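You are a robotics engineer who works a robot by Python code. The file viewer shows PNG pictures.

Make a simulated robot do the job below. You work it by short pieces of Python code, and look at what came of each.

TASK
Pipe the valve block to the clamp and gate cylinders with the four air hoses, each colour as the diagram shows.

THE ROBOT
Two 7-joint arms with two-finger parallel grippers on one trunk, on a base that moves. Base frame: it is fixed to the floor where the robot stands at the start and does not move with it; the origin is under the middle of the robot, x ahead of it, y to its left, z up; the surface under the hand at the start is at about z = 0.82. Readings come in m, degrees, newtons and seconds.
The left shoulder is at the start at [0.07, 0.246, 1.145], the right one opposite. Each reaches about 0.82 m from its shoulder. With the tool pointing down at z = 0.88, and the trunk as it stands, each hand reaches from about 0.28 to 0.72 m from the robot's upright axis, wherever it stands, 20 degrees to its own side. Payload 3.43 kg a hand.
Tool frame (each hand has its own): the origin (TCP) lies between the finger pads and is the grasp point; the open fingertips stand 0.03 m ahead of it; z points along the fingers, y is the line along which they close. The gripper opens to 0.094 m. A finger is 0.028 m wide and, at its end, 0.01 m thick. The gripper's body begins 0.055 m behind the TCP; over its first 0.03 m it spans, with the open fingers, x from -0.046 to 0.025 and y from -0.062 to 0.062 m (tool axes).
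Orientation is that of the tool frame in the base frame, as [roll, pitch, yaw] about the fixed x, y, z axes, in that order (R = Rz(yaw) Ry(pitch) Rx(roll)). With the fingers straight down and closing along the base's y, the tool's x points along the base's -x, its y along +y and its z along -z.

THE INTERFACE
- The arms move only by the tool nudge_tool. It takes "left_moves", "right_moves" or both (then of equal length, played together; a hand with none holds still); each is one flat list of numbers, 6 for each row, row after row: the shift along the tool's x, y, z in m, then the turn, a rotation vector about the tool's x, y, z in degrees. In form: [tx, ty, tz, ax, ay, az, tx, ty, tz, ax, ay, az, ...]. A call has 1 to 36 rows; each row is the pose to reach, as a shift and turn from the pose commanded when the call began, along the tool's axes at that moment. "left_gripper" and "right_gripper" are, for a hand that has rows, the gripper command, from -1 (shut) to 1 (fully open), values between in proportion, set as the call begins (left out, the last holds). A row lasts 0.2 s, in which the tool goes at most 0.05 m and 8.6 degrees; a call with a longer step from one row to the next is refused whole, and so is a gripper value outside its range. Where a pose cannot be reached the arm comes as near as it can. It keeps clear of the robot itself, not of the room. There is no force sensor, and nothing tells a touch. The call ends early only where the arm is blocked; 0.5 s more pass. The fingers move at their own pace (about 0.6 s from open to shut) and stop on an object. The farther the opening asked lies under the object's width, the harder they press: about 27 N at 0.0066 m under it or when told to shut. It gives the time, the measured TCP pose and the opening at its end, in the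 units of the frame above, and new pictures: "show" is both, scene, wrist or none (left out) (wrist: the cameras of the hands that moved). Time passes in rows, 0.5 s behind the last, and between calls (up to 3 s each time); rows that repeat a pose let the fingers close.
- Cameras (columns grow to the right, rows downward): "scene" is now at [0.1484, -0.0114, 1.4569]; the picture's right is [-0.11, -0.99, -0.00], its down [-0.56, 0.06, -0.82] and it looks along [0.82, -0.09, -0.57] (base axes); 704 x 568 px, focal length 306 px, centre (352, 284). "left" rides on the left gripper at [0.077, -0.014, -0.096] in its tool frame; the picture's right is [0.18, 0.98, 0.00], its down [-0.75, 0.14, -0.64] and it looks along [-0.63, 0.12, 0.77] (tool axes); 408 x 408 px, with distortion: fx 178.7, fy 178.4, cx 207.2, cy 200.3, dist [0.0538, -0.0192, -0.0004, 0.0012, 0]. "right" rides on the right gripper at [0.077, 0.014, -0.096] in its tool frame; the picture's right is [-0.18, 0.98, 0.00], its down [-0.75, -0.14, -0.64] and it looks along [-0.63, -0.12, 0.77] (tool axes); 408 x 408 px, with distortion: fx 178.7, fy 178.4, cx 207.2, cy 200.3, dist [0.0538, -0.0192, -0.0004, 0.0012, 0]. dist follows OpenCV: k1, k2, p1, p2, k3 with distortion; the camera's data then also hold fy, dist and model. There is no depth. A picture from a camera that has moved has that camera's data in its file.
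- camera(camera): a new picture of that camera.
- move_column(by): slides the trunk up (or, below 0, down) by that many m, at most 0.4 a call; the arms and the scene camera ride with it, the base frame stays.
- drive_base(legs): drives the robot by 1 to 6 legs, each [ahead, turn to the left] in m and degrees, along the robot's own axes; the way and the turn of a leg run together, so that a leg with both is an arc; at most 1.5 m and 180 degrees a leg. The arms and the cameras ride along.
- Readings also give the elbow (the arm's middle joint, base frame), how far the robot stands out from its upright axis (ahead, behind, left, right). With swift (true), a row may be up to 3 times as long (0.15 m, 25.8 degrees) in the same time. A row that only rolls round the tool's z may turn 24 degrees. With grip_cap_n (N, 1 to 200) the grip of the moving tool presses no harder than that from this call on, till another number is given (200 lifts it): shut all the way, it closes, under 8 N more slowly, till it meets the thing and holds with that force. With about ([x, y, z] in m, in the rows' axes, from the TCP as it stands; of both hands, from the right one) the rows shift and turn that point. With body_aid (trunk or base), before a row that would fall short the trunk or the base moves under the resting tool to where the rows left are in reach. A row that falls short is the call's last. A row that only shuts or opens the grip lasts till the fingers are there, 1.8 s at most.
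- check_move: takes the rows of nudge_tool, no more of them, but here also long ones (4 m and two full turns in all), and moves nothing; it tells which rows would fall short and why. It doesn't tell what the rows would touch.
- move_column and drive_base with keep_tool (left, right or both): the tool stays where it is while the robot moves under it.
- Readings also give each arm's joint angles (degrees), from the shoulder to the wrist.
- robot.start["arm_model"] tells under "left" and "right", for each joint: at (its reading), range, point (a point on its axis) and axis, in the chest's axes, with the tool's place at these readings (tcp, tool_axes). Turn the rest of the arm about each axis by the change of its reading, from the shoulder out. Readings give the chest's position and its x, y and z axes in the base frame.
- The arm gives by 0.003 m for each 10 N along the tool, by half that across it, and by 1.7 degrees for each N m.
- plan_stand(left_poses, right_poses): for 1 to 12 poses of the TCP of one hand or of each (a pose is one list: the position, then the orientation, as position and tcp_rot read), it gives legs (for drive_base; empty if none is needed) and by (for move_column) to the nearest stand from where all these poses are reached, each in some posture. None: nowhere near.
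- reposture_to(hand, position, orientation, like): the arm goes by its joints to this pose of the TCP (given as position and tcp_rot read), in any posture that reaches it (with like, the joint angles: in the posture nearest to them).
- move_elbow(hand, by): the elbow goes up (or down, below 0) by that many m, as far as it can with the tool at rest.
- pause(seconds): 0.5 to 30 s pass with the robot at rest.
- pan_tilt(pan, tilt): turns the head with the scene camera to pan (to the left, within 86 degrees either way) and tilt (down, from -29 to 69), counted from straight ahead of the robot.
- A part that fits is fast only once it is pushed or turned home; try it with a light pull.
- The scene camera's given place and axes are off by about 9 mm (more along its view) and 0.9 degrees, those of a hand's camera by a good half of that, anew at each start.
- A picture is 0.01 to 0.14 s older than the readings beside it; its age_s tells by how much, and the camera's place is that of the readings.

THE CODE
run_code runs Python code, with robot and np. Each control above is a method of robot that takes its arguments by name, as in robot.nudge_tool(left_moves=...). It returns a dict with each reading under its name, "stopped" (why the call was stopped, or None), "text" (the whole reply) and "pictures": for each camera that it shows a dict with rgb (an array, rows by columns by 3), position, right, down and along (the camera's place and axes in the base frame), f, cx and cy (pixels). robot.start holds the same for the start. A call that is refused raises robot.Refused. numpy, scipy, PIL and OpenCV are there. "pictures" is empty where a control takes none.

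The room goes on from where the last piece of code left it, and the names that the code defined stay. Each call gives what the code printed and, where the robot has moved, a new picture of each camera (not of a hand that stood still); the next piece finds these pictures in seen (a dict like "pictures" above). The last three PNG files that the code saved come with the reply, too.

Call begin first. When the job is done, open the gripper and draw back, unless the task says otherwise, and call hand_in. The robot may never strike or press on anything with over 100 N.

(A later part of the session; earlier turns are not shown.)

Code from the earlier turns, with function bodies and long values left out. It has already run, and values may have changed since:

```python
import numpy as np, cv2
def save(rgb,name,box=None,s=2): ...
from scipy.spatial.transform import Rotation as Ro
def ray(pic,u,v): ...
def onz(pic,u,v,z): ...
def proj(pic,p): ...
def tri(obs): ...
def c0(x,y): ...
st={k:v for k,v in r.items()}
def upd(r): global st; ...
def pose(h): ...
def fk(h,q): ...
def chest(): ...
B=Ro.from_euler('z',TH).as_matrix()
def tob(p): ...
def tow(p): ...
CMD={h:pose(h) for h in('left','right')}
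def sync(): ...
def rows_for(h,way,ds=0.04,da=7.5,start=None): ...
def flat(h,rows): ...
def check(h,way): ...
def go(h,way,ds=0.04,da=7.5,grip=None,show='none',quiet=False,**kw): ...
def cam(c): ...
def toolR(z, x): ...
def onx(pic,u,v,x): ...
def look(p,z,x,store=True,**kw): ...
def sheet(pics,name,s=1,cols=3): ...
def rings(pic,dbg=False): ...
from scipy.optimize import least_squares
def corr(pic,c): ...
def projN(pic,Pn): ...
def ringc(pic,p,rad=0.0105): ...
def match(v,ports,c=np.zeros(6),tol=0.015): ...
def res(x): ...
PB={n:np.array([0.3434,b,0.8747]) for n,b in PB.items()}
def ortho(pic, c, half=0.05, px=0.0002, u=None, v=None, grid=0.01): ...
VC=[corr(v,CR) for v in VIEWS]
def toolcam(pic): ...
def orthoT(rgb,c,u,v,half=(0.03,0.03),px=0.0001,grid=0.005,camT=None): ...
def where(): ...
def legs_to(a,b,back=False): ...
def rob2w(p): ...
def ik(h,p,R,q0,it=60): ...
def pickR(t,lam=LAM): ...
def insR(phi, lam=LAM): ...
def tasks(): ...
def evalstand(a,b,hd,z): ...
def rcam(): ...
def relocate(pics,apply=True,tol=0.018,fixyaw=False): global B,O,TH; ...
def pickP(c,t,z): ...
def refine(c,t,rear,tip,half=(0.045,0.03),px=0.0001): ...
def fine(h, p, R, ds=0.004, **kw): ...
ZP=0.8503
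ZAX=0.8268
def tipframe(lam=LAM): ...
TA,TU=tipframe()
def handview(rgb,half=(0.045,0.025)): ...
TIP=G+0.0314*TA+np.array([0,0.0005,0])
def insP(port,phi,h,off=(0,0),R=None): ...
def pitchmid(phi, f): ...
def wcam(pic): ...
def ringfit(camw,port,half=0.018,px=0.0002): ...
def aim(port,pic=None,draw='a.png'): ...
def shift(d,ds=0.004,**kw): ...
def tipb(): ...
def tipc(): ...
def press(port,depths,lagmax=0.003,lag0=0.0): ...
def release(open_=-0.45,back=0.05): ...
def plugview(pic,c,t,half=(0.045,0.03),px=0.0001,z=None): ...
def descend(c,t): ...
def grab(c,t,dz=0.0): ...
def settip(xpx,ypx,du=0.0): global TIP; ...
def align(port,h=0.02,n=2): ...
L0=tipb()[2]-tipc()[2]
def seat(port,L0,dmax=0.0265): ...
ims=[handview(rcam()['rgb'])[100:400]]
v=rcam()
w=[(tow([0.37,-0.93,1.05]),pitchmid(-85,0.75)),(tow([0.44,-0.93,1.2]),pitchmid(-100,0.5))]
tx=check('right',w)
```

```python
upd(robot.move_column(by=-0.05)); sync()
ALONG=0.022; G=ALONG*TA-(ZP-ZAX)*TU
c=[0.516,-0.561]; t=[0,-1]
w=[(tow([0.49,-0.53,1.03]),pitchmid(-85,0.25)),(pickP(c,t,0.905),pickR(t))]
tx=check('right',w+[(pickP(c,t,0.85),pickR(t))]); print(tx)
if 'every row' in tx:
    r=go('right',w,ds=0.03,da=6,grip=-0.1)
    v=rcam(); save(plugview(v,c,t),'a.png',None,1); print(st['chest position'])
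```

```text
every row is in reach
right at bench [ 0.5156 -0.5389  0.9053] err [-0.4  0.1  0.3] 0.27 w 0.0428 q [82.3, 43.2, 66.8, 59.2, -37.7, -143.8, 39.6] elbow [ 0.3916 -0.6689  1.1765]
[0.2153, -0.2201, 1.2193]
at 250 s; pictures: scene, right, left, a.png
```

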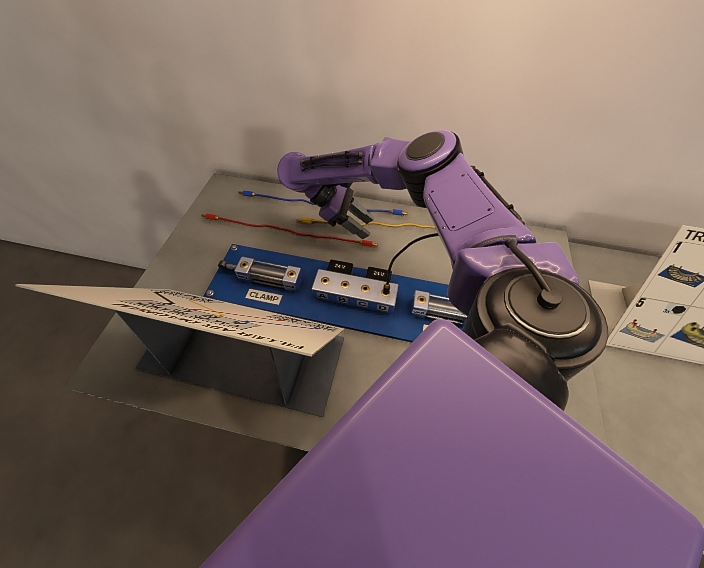

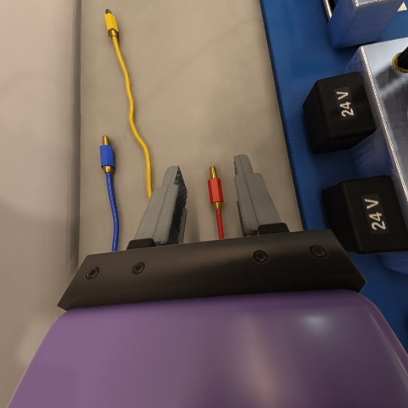

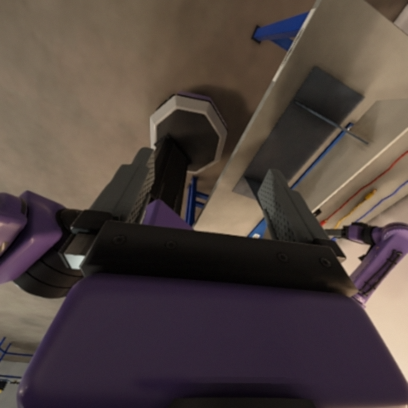

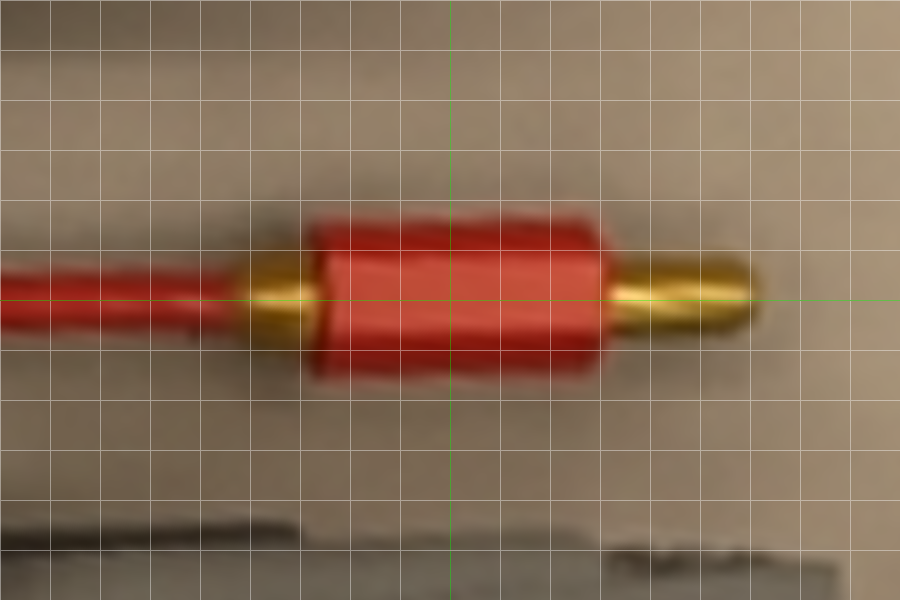

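```python
c,t=refine(c,t,(312,298),(763,297))
v=descend(c,t)
v=grab(c,t); print(st['chest position'])
```

```text
len 0.0451
right at bench [ 0.5165 -0.5375  0.858 ] err [0.3 1.8 2. ] 0.26 w 0.0428 q [75.3, 38.1, 68.4, 49.7, -45.4, -135.3, 30.9] elbow [ 0.3794 -0.6516  1.1458]
right at bench [ 0.517  -0.5388  0.8533] err [0.9 0.5 3. ] 0.2 w 0.0428 q [74.5, 37.5, 68.5, 48.5, -46.2, -134.2, 29.8] elbow [ 0.3765 -0.6475  1.1423]
right at bench [ 0.5172 -0.5387  0.8535] err [1.  0.5 3.2] 0.28 w 0.0146 q [74.5, 37.4, 68.5, 48.4, -46.3, -134.3, 29.8] elbow [ 0.3784 -0.6512  1.1431]
right at bench [ 0.5165 -0.5369  0.8769] err [0.3 2.3 1.9] 0.2 w 0.0146 q [77.9, 40.4, 68.5, 53.8, -42.7, -139.1, 34.6] elbow [ 0.3844 -0.6594  1.157 ]
[0.2143, -0.2184, 1.2183]
at 256 s; pictures: scene, right, a.png, b.png
```

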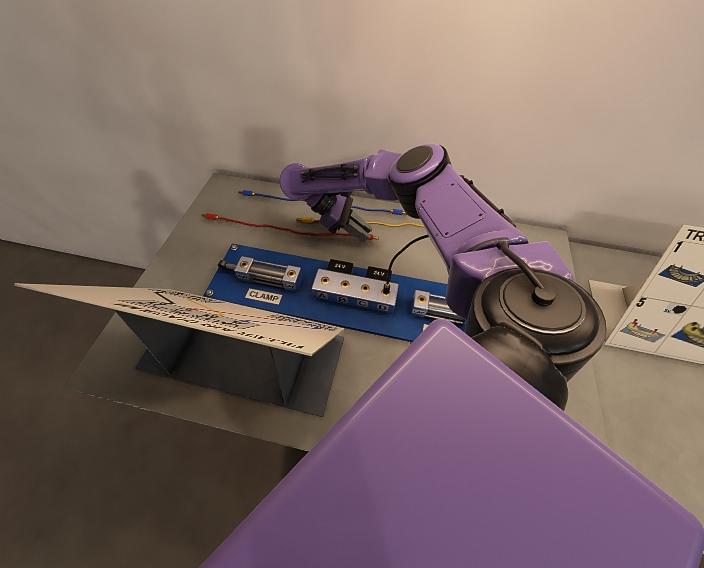

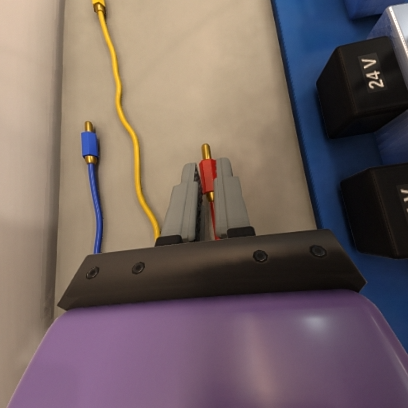

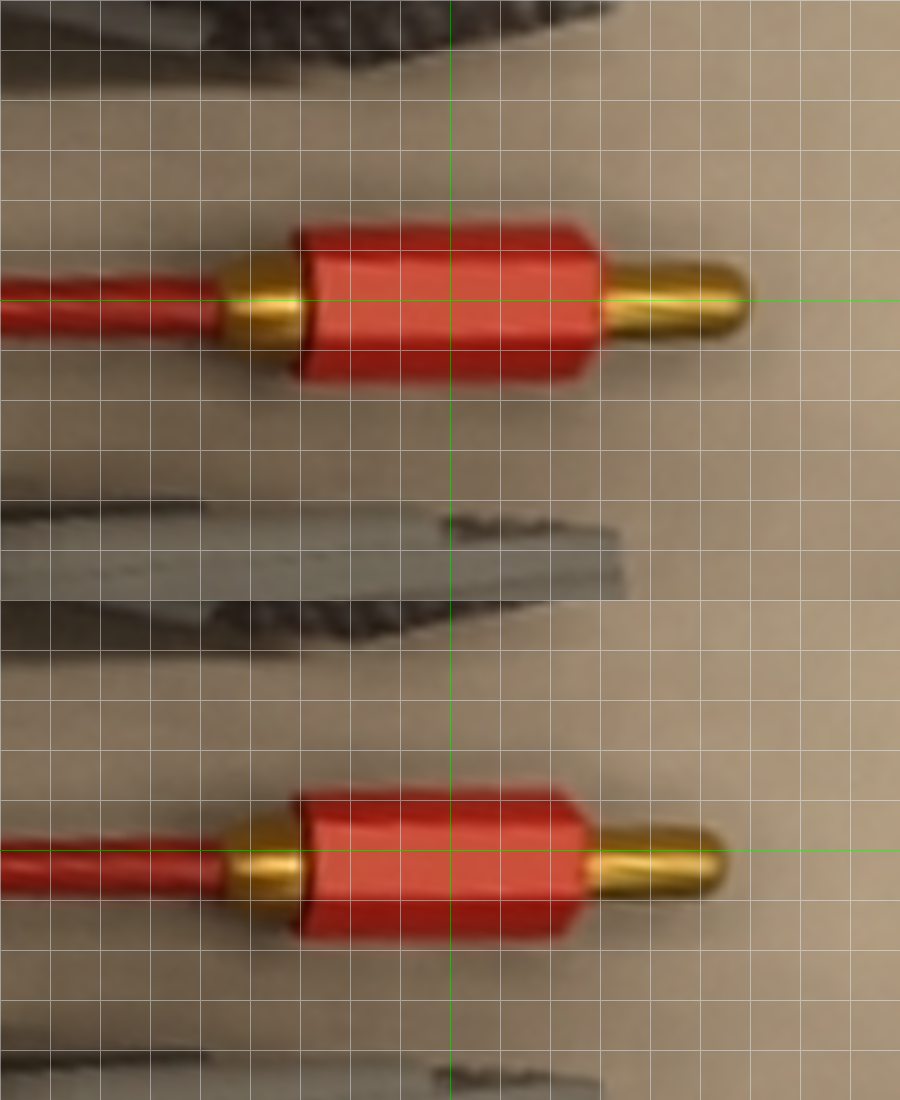

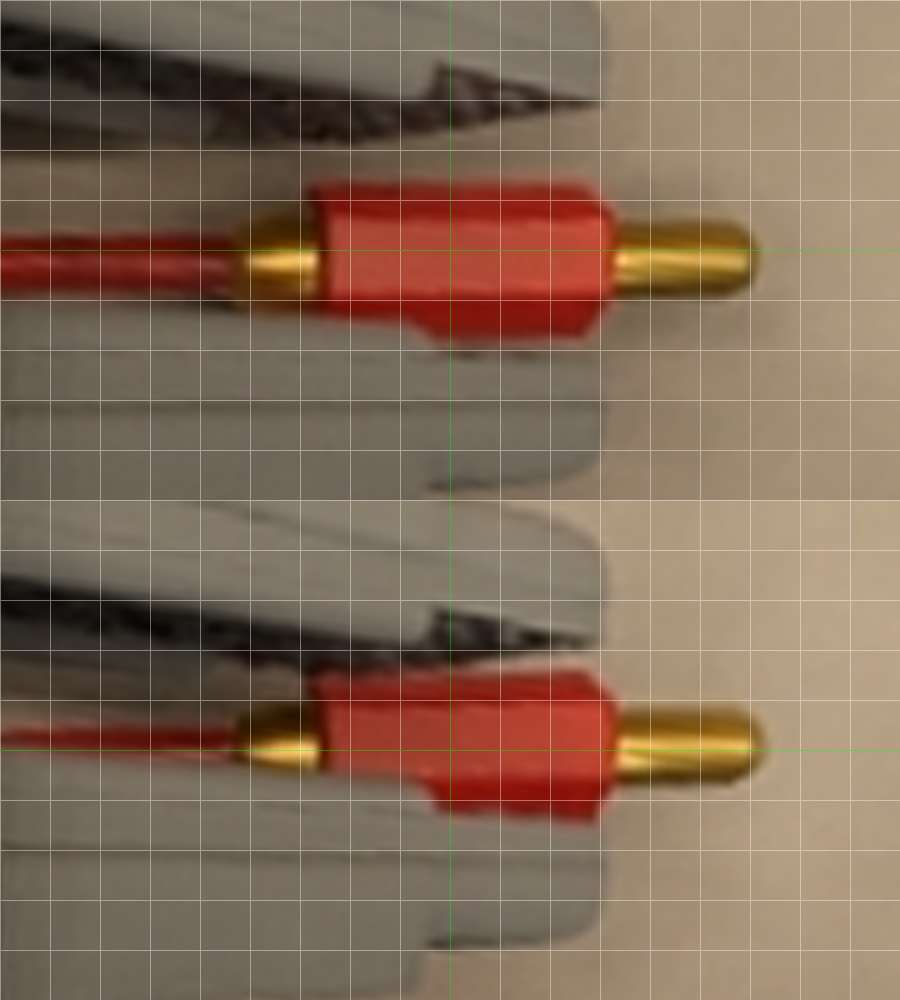

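```python
def touchdown():
    for i in range(5):
        z=pose('right')[0][2]
        if z<0.8502: break
        shift([0,0,max(-0.004,0.8496-z)],ds=0.002,quiet=True)
    print('down at',tob(pose('right')[0]),'cmd',tob(CMD['right'][0]))
def grab(c=None,t=None):
    touchdown()
    go('right',[CMD['right']]*3,grip=-0.55,quiet=True)
    v0=rcam()
    go('right',[CMD['right']]*4,grip=-1)
    shift([0,0,0.025],ds=0.008)
    v2=rcam(); sheet([handview(v['rgb']) for v in(v0,v2)],'b.png',1,1); return v2
go('right',[(pickP(c,t,ZP),pickR(t))],ds=0.006)
go('right',[CMD['right']]*3,grip=-0.3)
v=grab()
```

```text
right at bench [ 0.5172 -0.5387  0.8532] err [1.  0.5 2.9] 0.23 w 0.0146 q [74.5, 37.6, 69.0, 48.6, -46.2, -134.9, 30.2] elbow [ 0.3774 -0.6492  1.1381]
right at bench [ 0.5167 -0.5376  0.8519] err [0.5 1.6 1.6] 0.2 w 0.0325 q [74.6, 37.7, 68.9, 49.0, -46.1, -134.9, 30.4] elbow [ 0.3795 -0.6461  1.1413]
down at [ 0.5164 -0.5386  0.8501] cmd [ 0.5162 -0.5393  0.8465]
right at bench [ 0.5147 -0.5373  0.8499] err [-1.4  1.9  3.4] 0.19 w 0.0146 q [74.1, 36.9, 68.9, 47.6, -46.6, -134.3, 29.5] elbow [ 0.3783 -0.6478  1.1372]
right at bench [ 0.5162 -0.5378  0.873 ] err [0.  1.4 1.5] 0.07 w 0.0146 q [76.3, 40.2, 70.4, 53.1, -44.0, -139.1, 34.4] elbow [ 0.386  -0.6564  1.1518]
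at 264 s; pictures: scene, right, b.png
```

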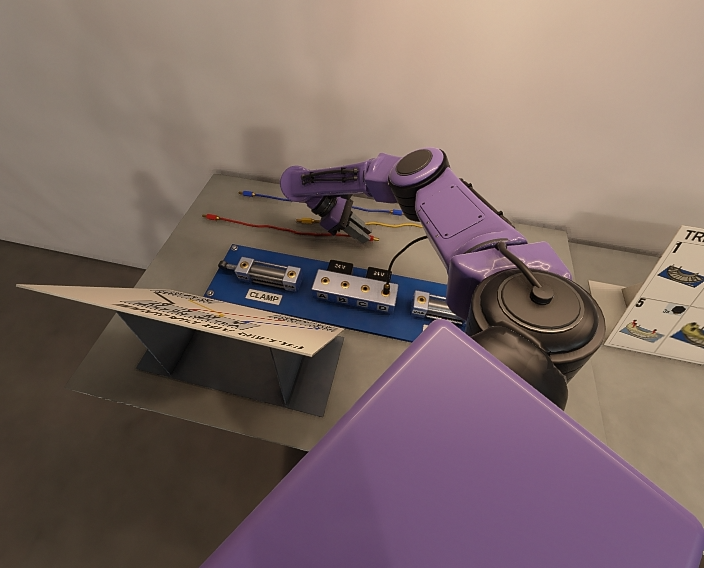

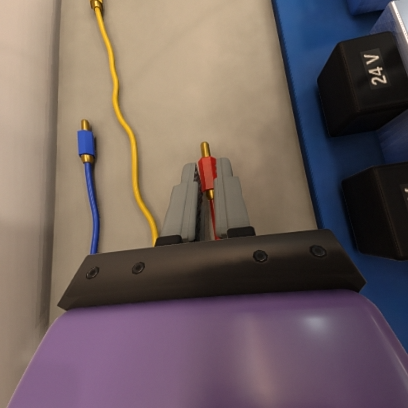

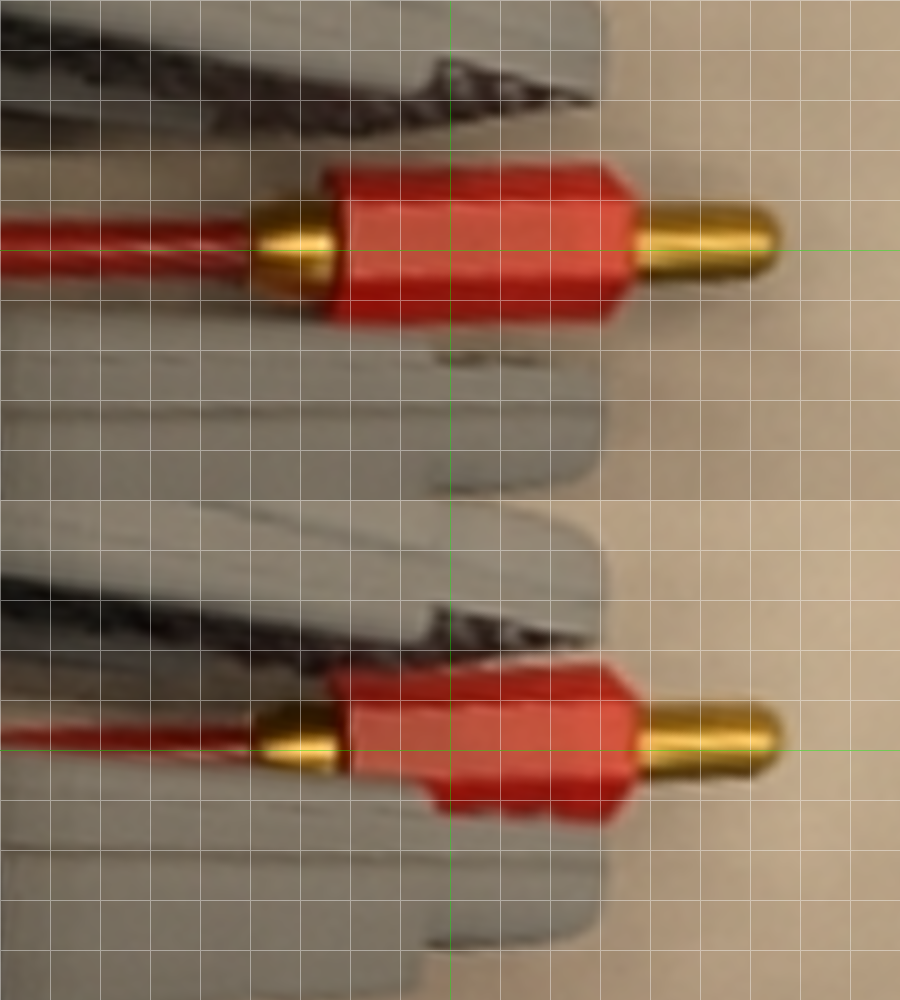

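```python
settip(784,243)
phi=0
w=[(tow([0.50,-0.55,0.94]),pitchmid(-85,0.15)),(tow([0.48,-0.56,0.99]),pitchmid(-50,0.55)),(insP('C',phi,0.06,(0.07,0.005)),insR(phi)),(insP('C',phi,0.045),insR(phi))]
tx=check('right',w+[(insP('C',phi,-0.025),insR(phi))]); print(tx)
if 'every row' in tx:
    r=go('right',w,ds=0.012,da=4)
    e,v=aim('C')
```

```text
every row is in reach
right at bench [ 0.366  -0.5856  0.9756] err [-0.9  1.9  0.5] 0.14 w 0.0145 q [83.9, 89.2, 80.6, 107.3, -22.5, -106.0, -76.5] elbow [ 0.3791 -0.8925  1.2089]
C ring-model [-2.4  0.   0. ] (own pose [-2.6 -0.4  0. ] ) q 0.87 tip-ring mm [ 1.4  1.8 45.5]
at 274 s; pictures: scene, right, a.png
```

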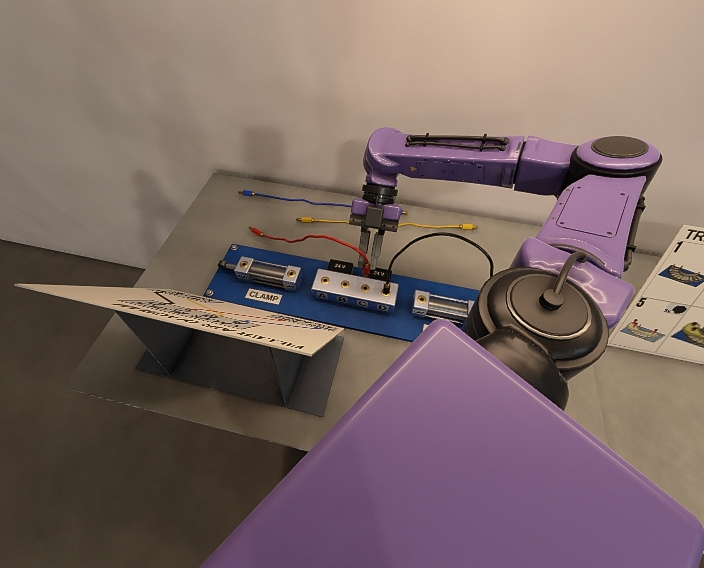

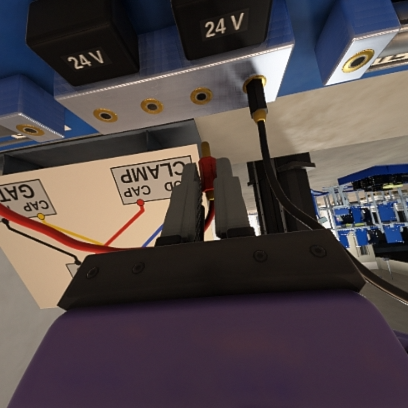

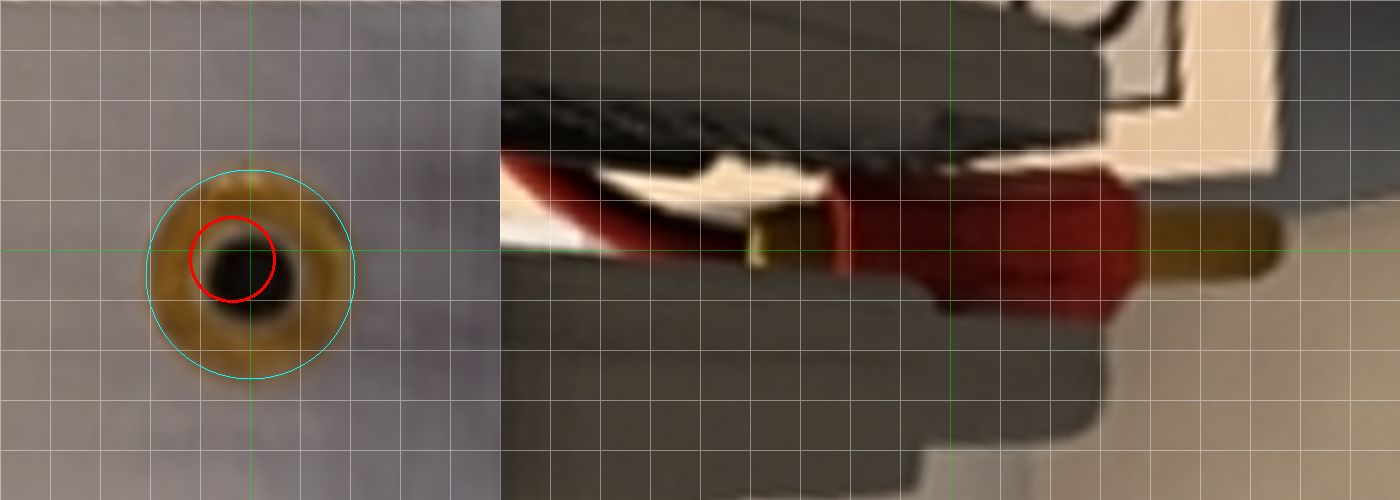

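```python
cw=wcam(v)
ims=[]
for z in(0.875,0.885):
    ims+=[ortho(x,[0.375,-0.60,z],(0.05,0.05),0.0002) for x in(cw,VC[3],VC[8])]
sheet(ims,'a.png',1,3)
```

```text
at 274 s; pictures: a.png
```

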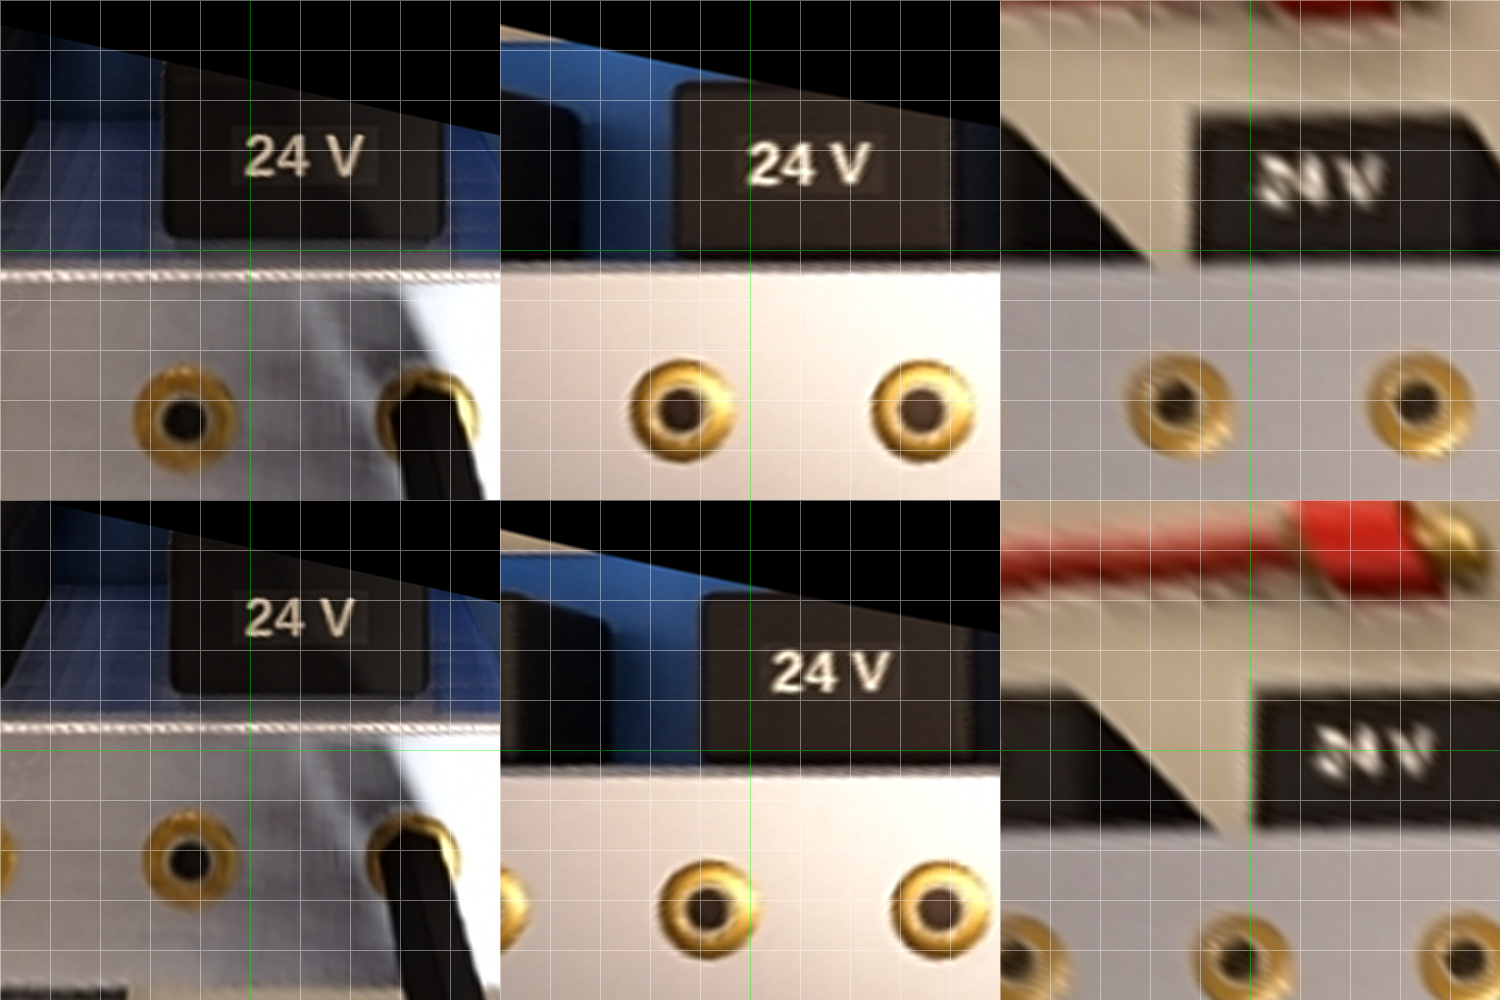

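```python
def start(port,tol=0.0012):
    global L0
    e=align(port)
    if np.hypot(e[0],e[1])>tol:
        shift([-e[0]*0.7,-e[1]*0.7,0],quiet=True); e,v=aim(port)
    if np.hypot(e[0],e[1])>0.002: return False
    L0=tipb()[2]-tipc()[2]
    o=press(port,[-0.008],lag0=L0,lagmax=1); L0=(L0+tipb()[2]-tipc()[2])/2; print('L0',L0)
    o=press(port,[-0.002,0.002,0.005,0.008,0.011],lag0=L0,lagmax=0.0032)
    v=rcam(); save(handview(v['rgb']),'b.png',None,1); return o[-1][2]<-0.006
print(start('C'))
```

```text
C ring-model [-2.4  0.   0. ] (own pose [-2.6 -0.4  0. ] ) q 0.87 tip-ring mm [ 1.4  1.8 45.5]
C ring-model [-2.6  0.   0. ] (own pose [-2. -1.  0.] ) q 0.84 tip-ring mm [ 1.3 -1.2 21.2]
C ring-model [-1.4 -0.2  0. ] (own pose [-1.4  0.2  0. ] ) q 0.86 tip-ring mm [-1.9  1.  18.6]
C ring-model [-4.4 -0.2  0. ] (own pose [-3.   0.2  0. ] ) q 0.84 tip-ring mm [ 2.5 -0.2 20.9]
False
at 277 s; pictures: scene, right, a.png
```

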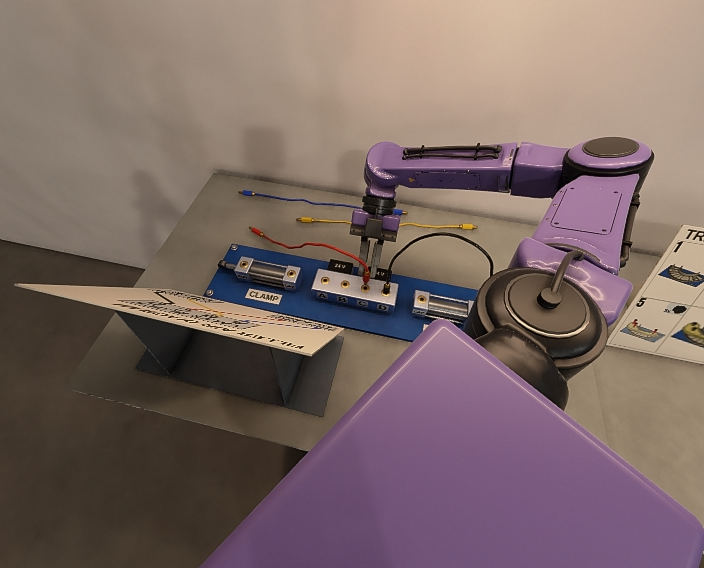

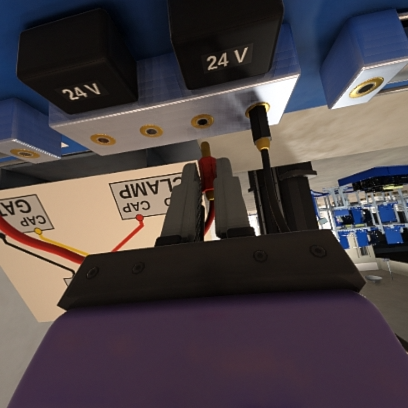

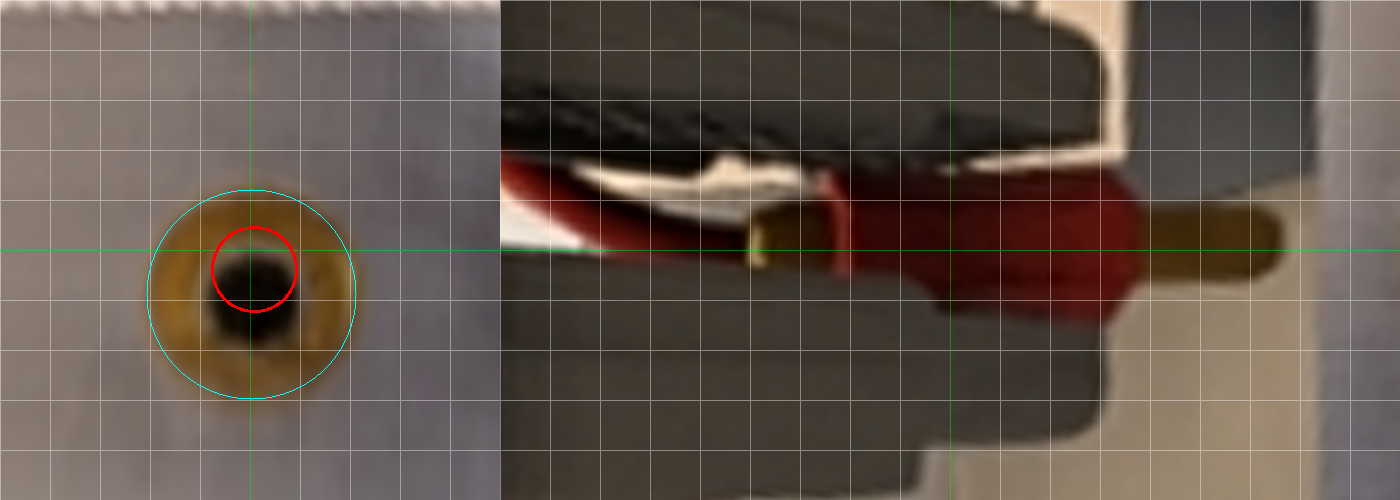

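```python
USED={'D','gR'}
def posefit(v,verbose=True):
    cw=wcam(v); p,R=v['tool']; ob=[]
    for n in PB:
        if n in USED: continue
        u=projN(cw,tow(PB[n]))[0]; d=tow(PB[n])-cw['position']
        if d@cw['along']<0.03 or np.linalg.norm(d)>0.27 or not(14<u[0]<394 and 12<u[1]<235): continue
        rp,q=ringfit(cw,n,px=0.0001)
        if q>0.76: ob.append((n,projN(cw,tow(rp))[0]))
    def camx(x):
        q=dict(v); q['tool']=(p+B@x[:3],Ro.from_rotvec(x[3:]).as_matrix()@R); return wcam(q),q['tool']
    def f(x):
        c,_=camx(x); return np.concatenate([(projN(c,tow(PB[n]))[0]-u)/0.2 for n,u in ob]+[x[:2]/0.002,[x[2]/0.001],x[3:]/0.003])
    s=least_squares(f,np.zeros(6),x_scale=0.001,loss='soft_l1',f_scale=1.5)
    c,(p2,R2)=camx(s.x)
    if verbose: print(' rings',[o[0] for o in ob],'dx',(s.x[:3]*1000).round(1),'dr',np.degrees(s.x[3:]).round(2),'res',np.abs(s.fun[:2*len(ob)]).max().round(1) if ob else None)
    return c,p2,R2
def aim(port,pic=None,draw='a.png'):
    v=rcam() if pic is None else pic; cw,p,R=posefit(v); tip=tob(p+R@TIP); rp=PB[port]
    print(port,'tip-port mm',((tip-rp)*1000).round(1),'by readings',((tob(v['tool'][0]+v['tool'][1]@TIP)-rp)*1000).round(1),'cmd',((tipc()-rp)*1000).round(1))
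    if draw:
        im=ortho(cw,PB[port],0.025,0.0001,grid=0.005)
        f=lambda z:(int(250-(z[1]-PB[port][1])/0.0001),int(250-(z[0]-PB[port][0])/0.0001))
        cv2.circle(im,f(rp),105,(0,255,255),1); cv2.circle(im,f(tip),42,(255,0,0),2)
        hv=cv2.resize(handview(v['rgb']),(900,500)); save(np.hstack([im,hv]),draw,None,1)
    return tip-rp,v
def start(port,h=0.02):
    global L0
    offs=[]
    for i,hh in enumerate((0.03,h,h-0.006)):
        e,v=aim(port,draw=None); offs.append(e-(tipc()-PB[port])); off=np.mean(offs,0)
        shift(PB[port]+[0,0,hh]-off-tipc(),ds=0.008,quiet=True)
    e,v=aim(port); L0=off[2]; print('off',(np.array(offs)*1000).round(1))
    if np.hypot(e[0],e[1])>0.0015: return False
    o=press(port,[-0.003,0.002,0.005,0.008,0.011],lag0=L0,lagmax=0.0035)
    v=rcam(); save(handview(v['rgb']),'b.png',None,1); return o[-1][2]<-0.006
print(start('C'))
```

```text
rings ['B', 'C', 'gC'] dx [ 0.4  0.7 -2.7] dr [ 0.04 -0.04 -0.04] res 0.3
C tip-port mm [-1.5  0.3 18.3] by readings [-1.9 -0.4 20.9] cmd [-1.5 -1.3 18.2]
 rings ['C', 'gC'] dx [ 1.1  1.7 -1.3] dr [ 0.02 -0.03 -0.02] res 0.2
C tip-port mm [-0.   0.6 30.4] by readings [-1.2 -1.1 31.6] cmd [ 0.  -1.6 30. ]
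 rings ['B', 'C', 'gC'] dx [ 0.2  0.2 -1.1] dr [ 0.01 -0.02 -0.06] res 0.4
C tip-port mm [ 0.  -0.5 20.3] by readings [-0.2 -0.7 21.4] cmd [ 0.1 -1.9 19.8]
 rings ['B', 'C', 'gC'] dx [ 0.4 -0.3 -1.1] dr [ 0.   -0.02 -0.04] res 0.3
C tip-port mm [-0.2 -0.6 14.6] by readings [-0.6 -0.4 15.8] cmd [ 0.1 -1.7 13.7]
off [[-0.   1.6  0. ]
 [-0.1  2.2  0.4]
 [-0.   1.4  0.5]]
asked depth -3.0  tip [-1.8 -0.   4.2] lag 1.2 w 0.0145
asked depth 2.0  tip [-0.4 -0.6  0.7] lag 2.7 w 0.0145
asked depth 5.0  tip [ 0.  -1.6 -3.2] lag 1.8 w 0.0145
asked depth 8.0  tip [-0.5 -0.5 -5.9] lag 2.1 w 0.0145
asked depth 11.0  tip [-0.2 -0.8 -8.8] lag 2.2 w 0.0145
True
at 283 s; pictures: scene, right, a.png, b.png
```

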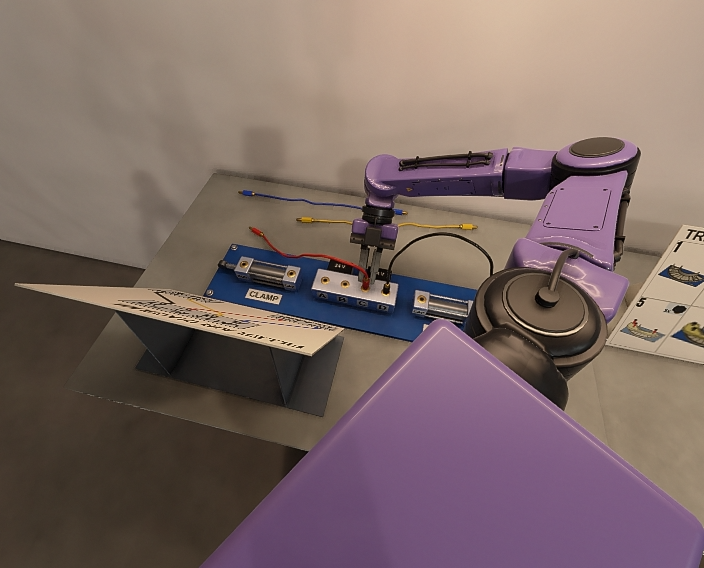

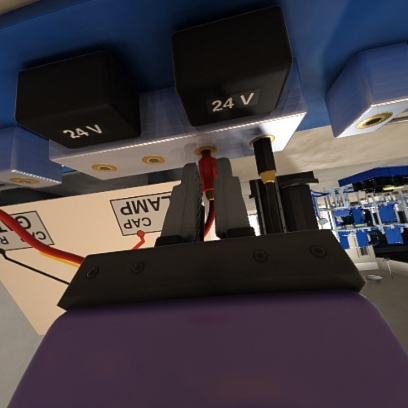

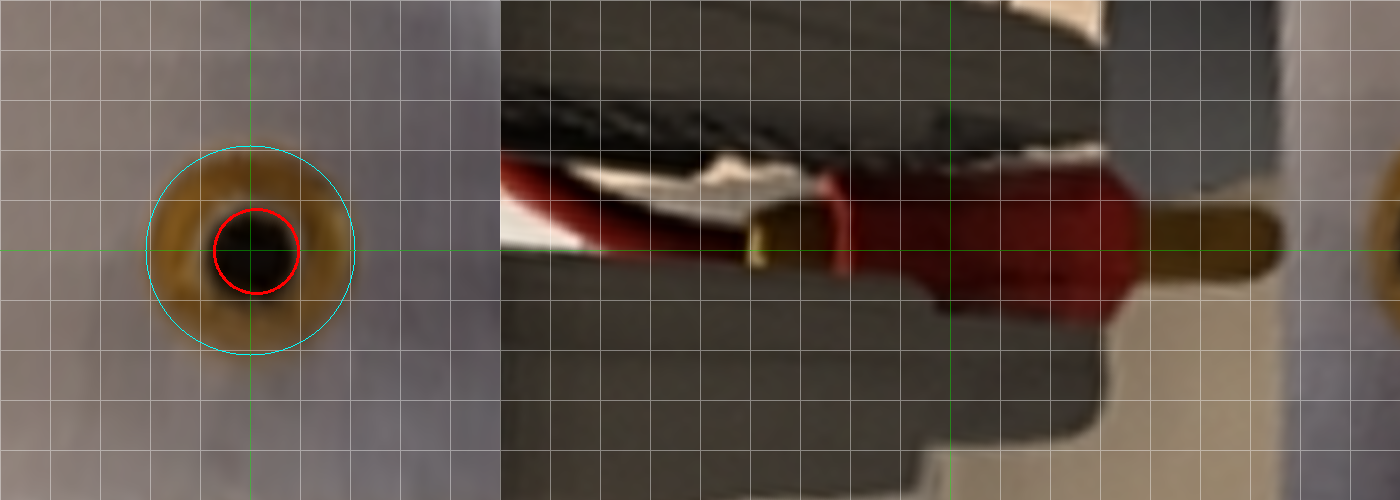

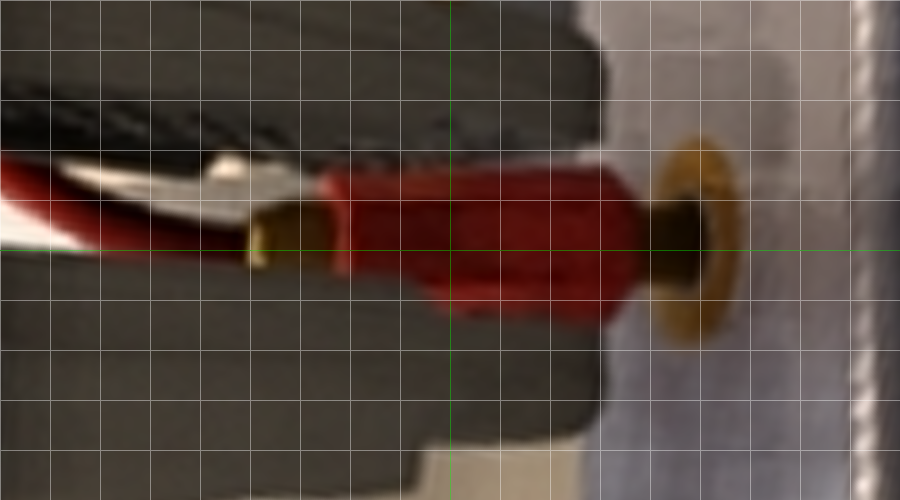

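```python
def seat(port,dmax=0.0245):
    ims=[]
    o=press(port,[d for d in(0.015,0.018,0.020,0.0215,0.023,0.0245,0.026) if d<=dmax+1e-6],lagmax=0.012,lag0=L0)
    ims.append(handview(rcam()['rgb'])[100:400])
    home=o[-1][2]<-0.0143
    if home:
        press(port,[0.017,0.013],lagmax=1,lag0=L0); ims.append(handview(rcam()['rgb'])[100:400])
        press(port,[0.017],lagmax=1,lag0=L0)
    sheet(ims,'a.png',1,1); return home
print(seat('C'))
```

```text
asked depth 15.0  tip [ -0.7  -0.3 -11. ] lag 4.0 w 0.0145
asked depth 18.0  tip [ -1.1   0.9 -11.2] lag 6.8 w 0.0145
asked depth 20.0  tip [ -1.   -0.4 -14.4] lag 5.6 w 0.0145
asked depth 21.5  tip [ -1.2   0.5 -15.7] lag 5.8 w 0.0145
asked depth 23.0  tip [ -1.2   0.5 -15.8] lag 7.2 w 0.0145
asked depth 24.5  tip [ -1.1   0.6 -15.8] lag 8.7 w 0.0145
asked depth 17.0  tip [ -1.    0.8 -15.9] lag 1.1 w 0.0145
asked depth 13.0  tip [ -0.7  -0.9 -15.5] lag -2.5 w 0.0145
asked depth 17.0  tip [ -0.6  -0.8 -15.3] lag 1.7 w 0.0145
True
at 288 s; pictures: scene, right, a.png
```

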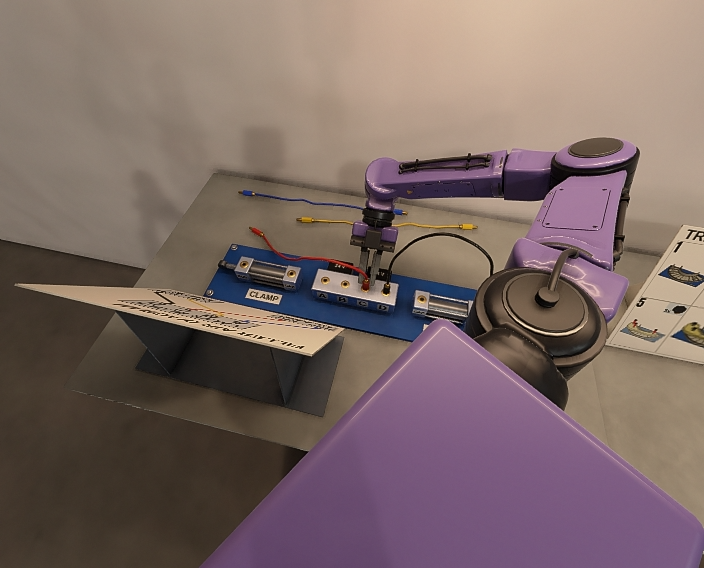

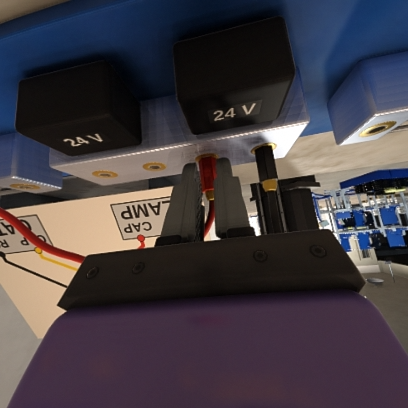

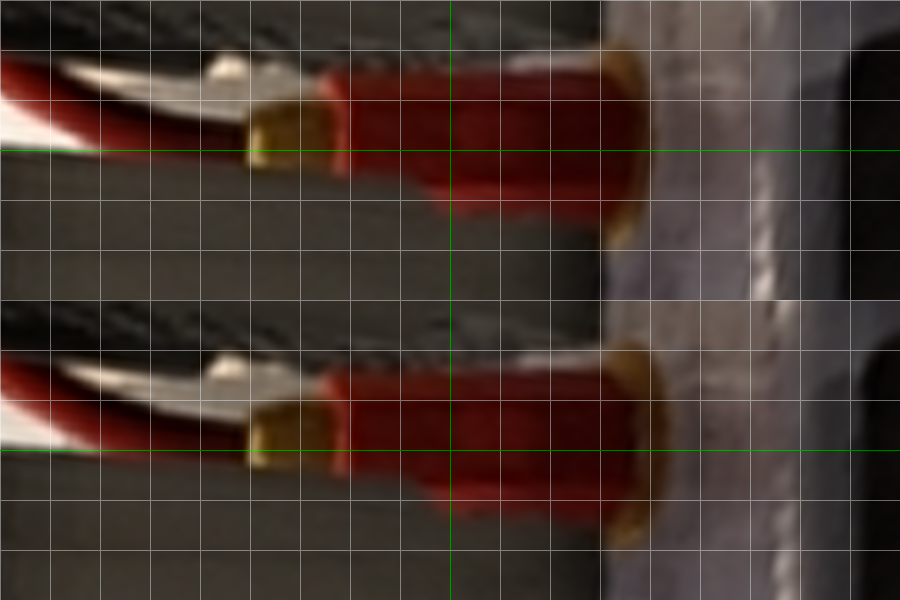

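```python
press('C',[0.021,0.0245],lagmax=1,lag0=L0); ims=[handview(rcam()['rgb'])[100:400]]
press('C',[0.017],lagmax=1,lag0=L0); ims.append(handview(rcam()['rgb'])[100:400])
press('C',[0.015],lagmax=1,lag0=L0); ims.append(handview(rcam()['rgb'])[100:400])
press('C',[0.022,0.0175],lagmax=1,lag0=L0); ims.append(handview(rcam()['rgb'])[100:400])
sheet(ims,'a.png',1,1)
release(back=0.05); USED.add('C')
v=rcam(); save(v['rgb'],'b.png',(120,60,340,220),5)
```

```text
asked depth 21.0  tip [ -0.3  -0.2 -15.3] lag 5.7 w 0.0145
asked depth 24.5  tip [ -0.2  -0.4 -16.2] lag 8.3 w 0.0145
asked depth 17.0  tip [ -0.1  -0.3 -16.2] lag 0.8 w 0.0145
asked depth 15.0  tip [ -0.   -0.4 -16.2] lag -1.2 w 0.0145
asked depth 22.0  tip [ -0.2  -0.3 -16.2] lag 5.8 w 0.0145
asked depth 17.5  tip [ -0.2  -0.3 -16.2] lag 1.3 w 0.0145
right at bench [ 0.4174 -0.5878  0.945 ] err [0.5 1.4 2.7] 0.25 w 0.0253 q [84.8, 84.1, 75.3, 94.2, -21.4, -106.7, -85.5] elbow [ 0.3951 -0.8682  1.2039]
at 296 s; pictures: scene, right, a.png, b.png
```

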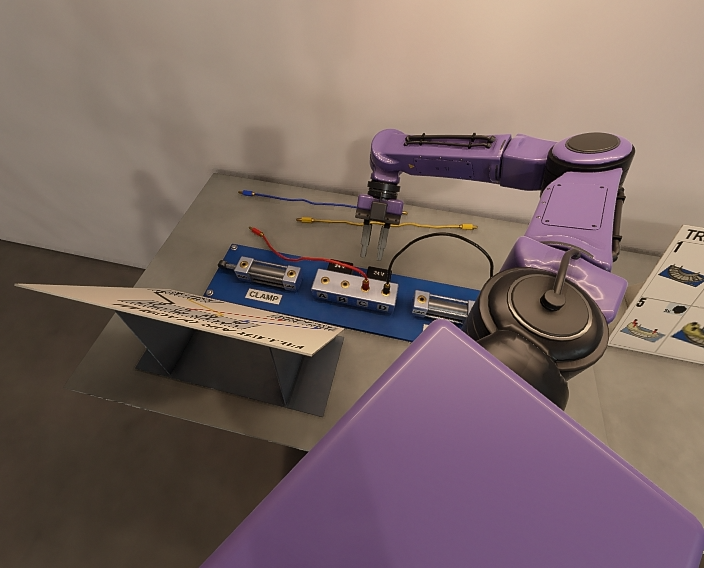

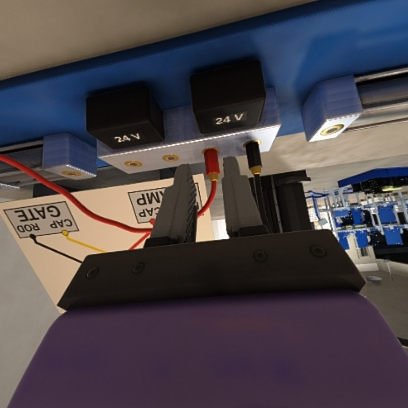

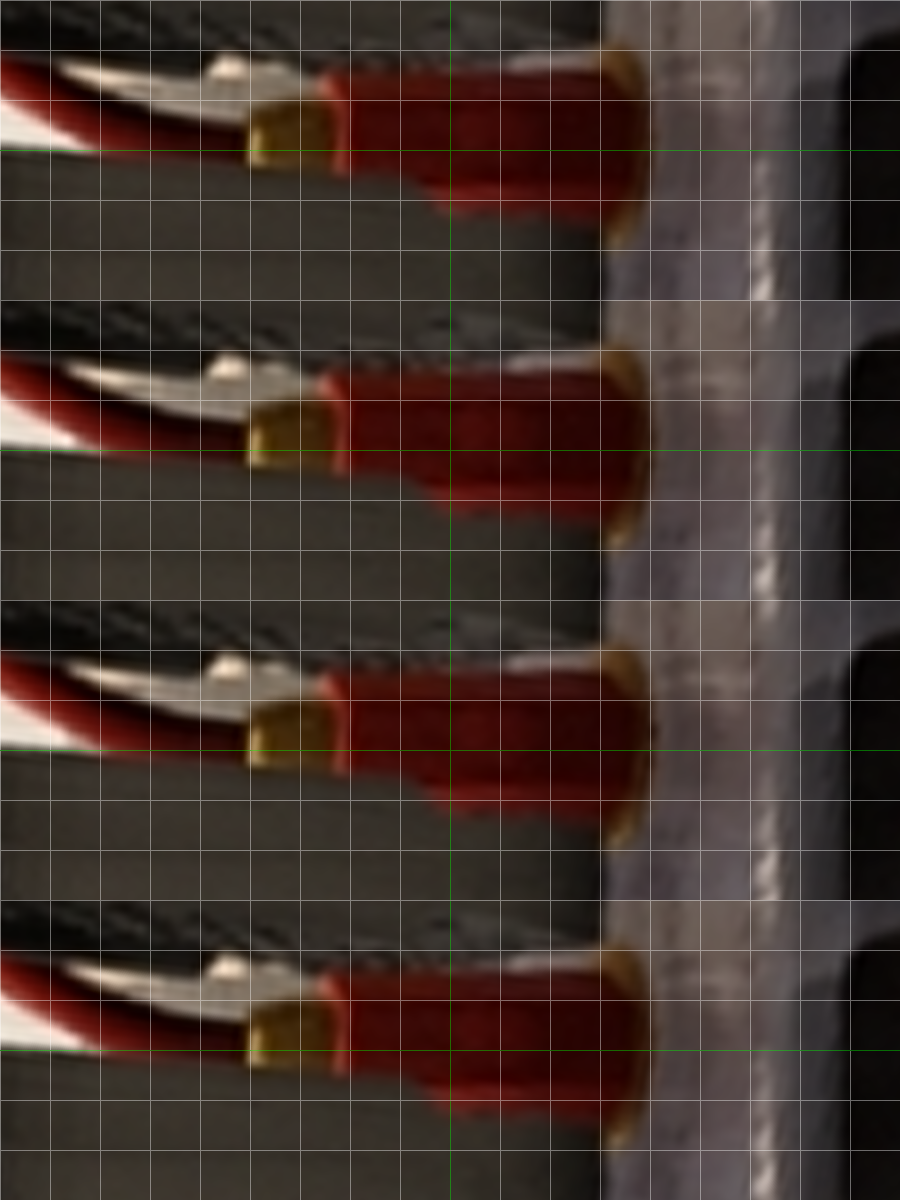

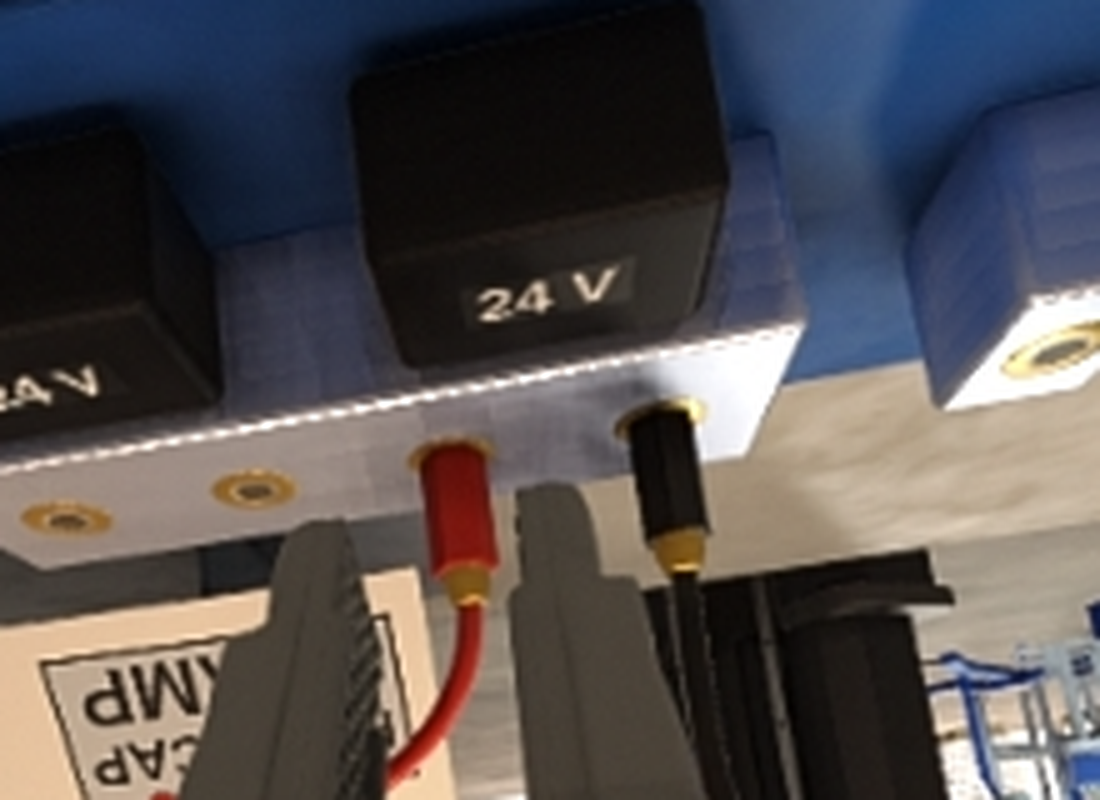

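```python
S7=seen['scene']
print('scene offsets',tob(onz(S7,246,193,ZAX)),tob(onz(S7,304,219,ZAX)),tob(onz(S7,247,264,0.8747)),tob(onz(S7,291,272,0.8747)))
sheet([ortho(S7,[0.52,-0.3,ZAX],(0.25,0.2),px=0.0005,grid=0.05)],'b.png',1,1)
pa,pb=tob(onz(S7,260,234.5,ZAX)),tob(onz(S7,250,227,ZAX)); print(pa,pb)
c=(pa[:2]*0.7+pb[:2]*0.3)+[-0.008,-0.012]; t=(pb-pa)[:2]; t/=np.linalg.norm(t); ph=np.degrees(np.arctan2(t[1],t[0])); print(c,t,ph)
w=[(tow([0.48,-0.56,1.02]),pitchmid(10,0.7)),(tow([0.5,-0.38,1.03]),pitchmid(ph*0.7,0.3)),(pickP(c,t,0.95),pickR(t))]
tx=check('right',w+[(pickP(c,t,0.848),pickR(t))]); print(tx)
if 'every row' in tx:
    r=go('right',w,ds=0.03,da=6,grip=-0.1)
    v=rcam(); save(plugview(v,c,t,(0.09,0.06),0.0002),'a.png',None,1)
```

```text
scene offsets [ 0.6462 -0.141   0.8268] [ 0.5782 -0.3535  0.8268] [ 0.3582 -0.28    0.8747] [ 0.3587 -0.3947  0.8747]
[ 0.4931 -0.2483  0.8268] [ 0.5139 -0.2092  0.8268]
[ 0.4914 -0.2485] [0.4697 0.8828] 61.98802463096944
every row is in reach
right at bench [ 0.4813 -0.2676  0.9523] err [0.2 0.4 2.3] 0.24 w 0.0425 q [73.9, 53.1, 88.4, 88.0, -129.1, -43.5, -112.4] elbow [ 0.4036 -0.7184  1.1643]
at 300 s; pictures: scene, right, b.png, a.png
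```

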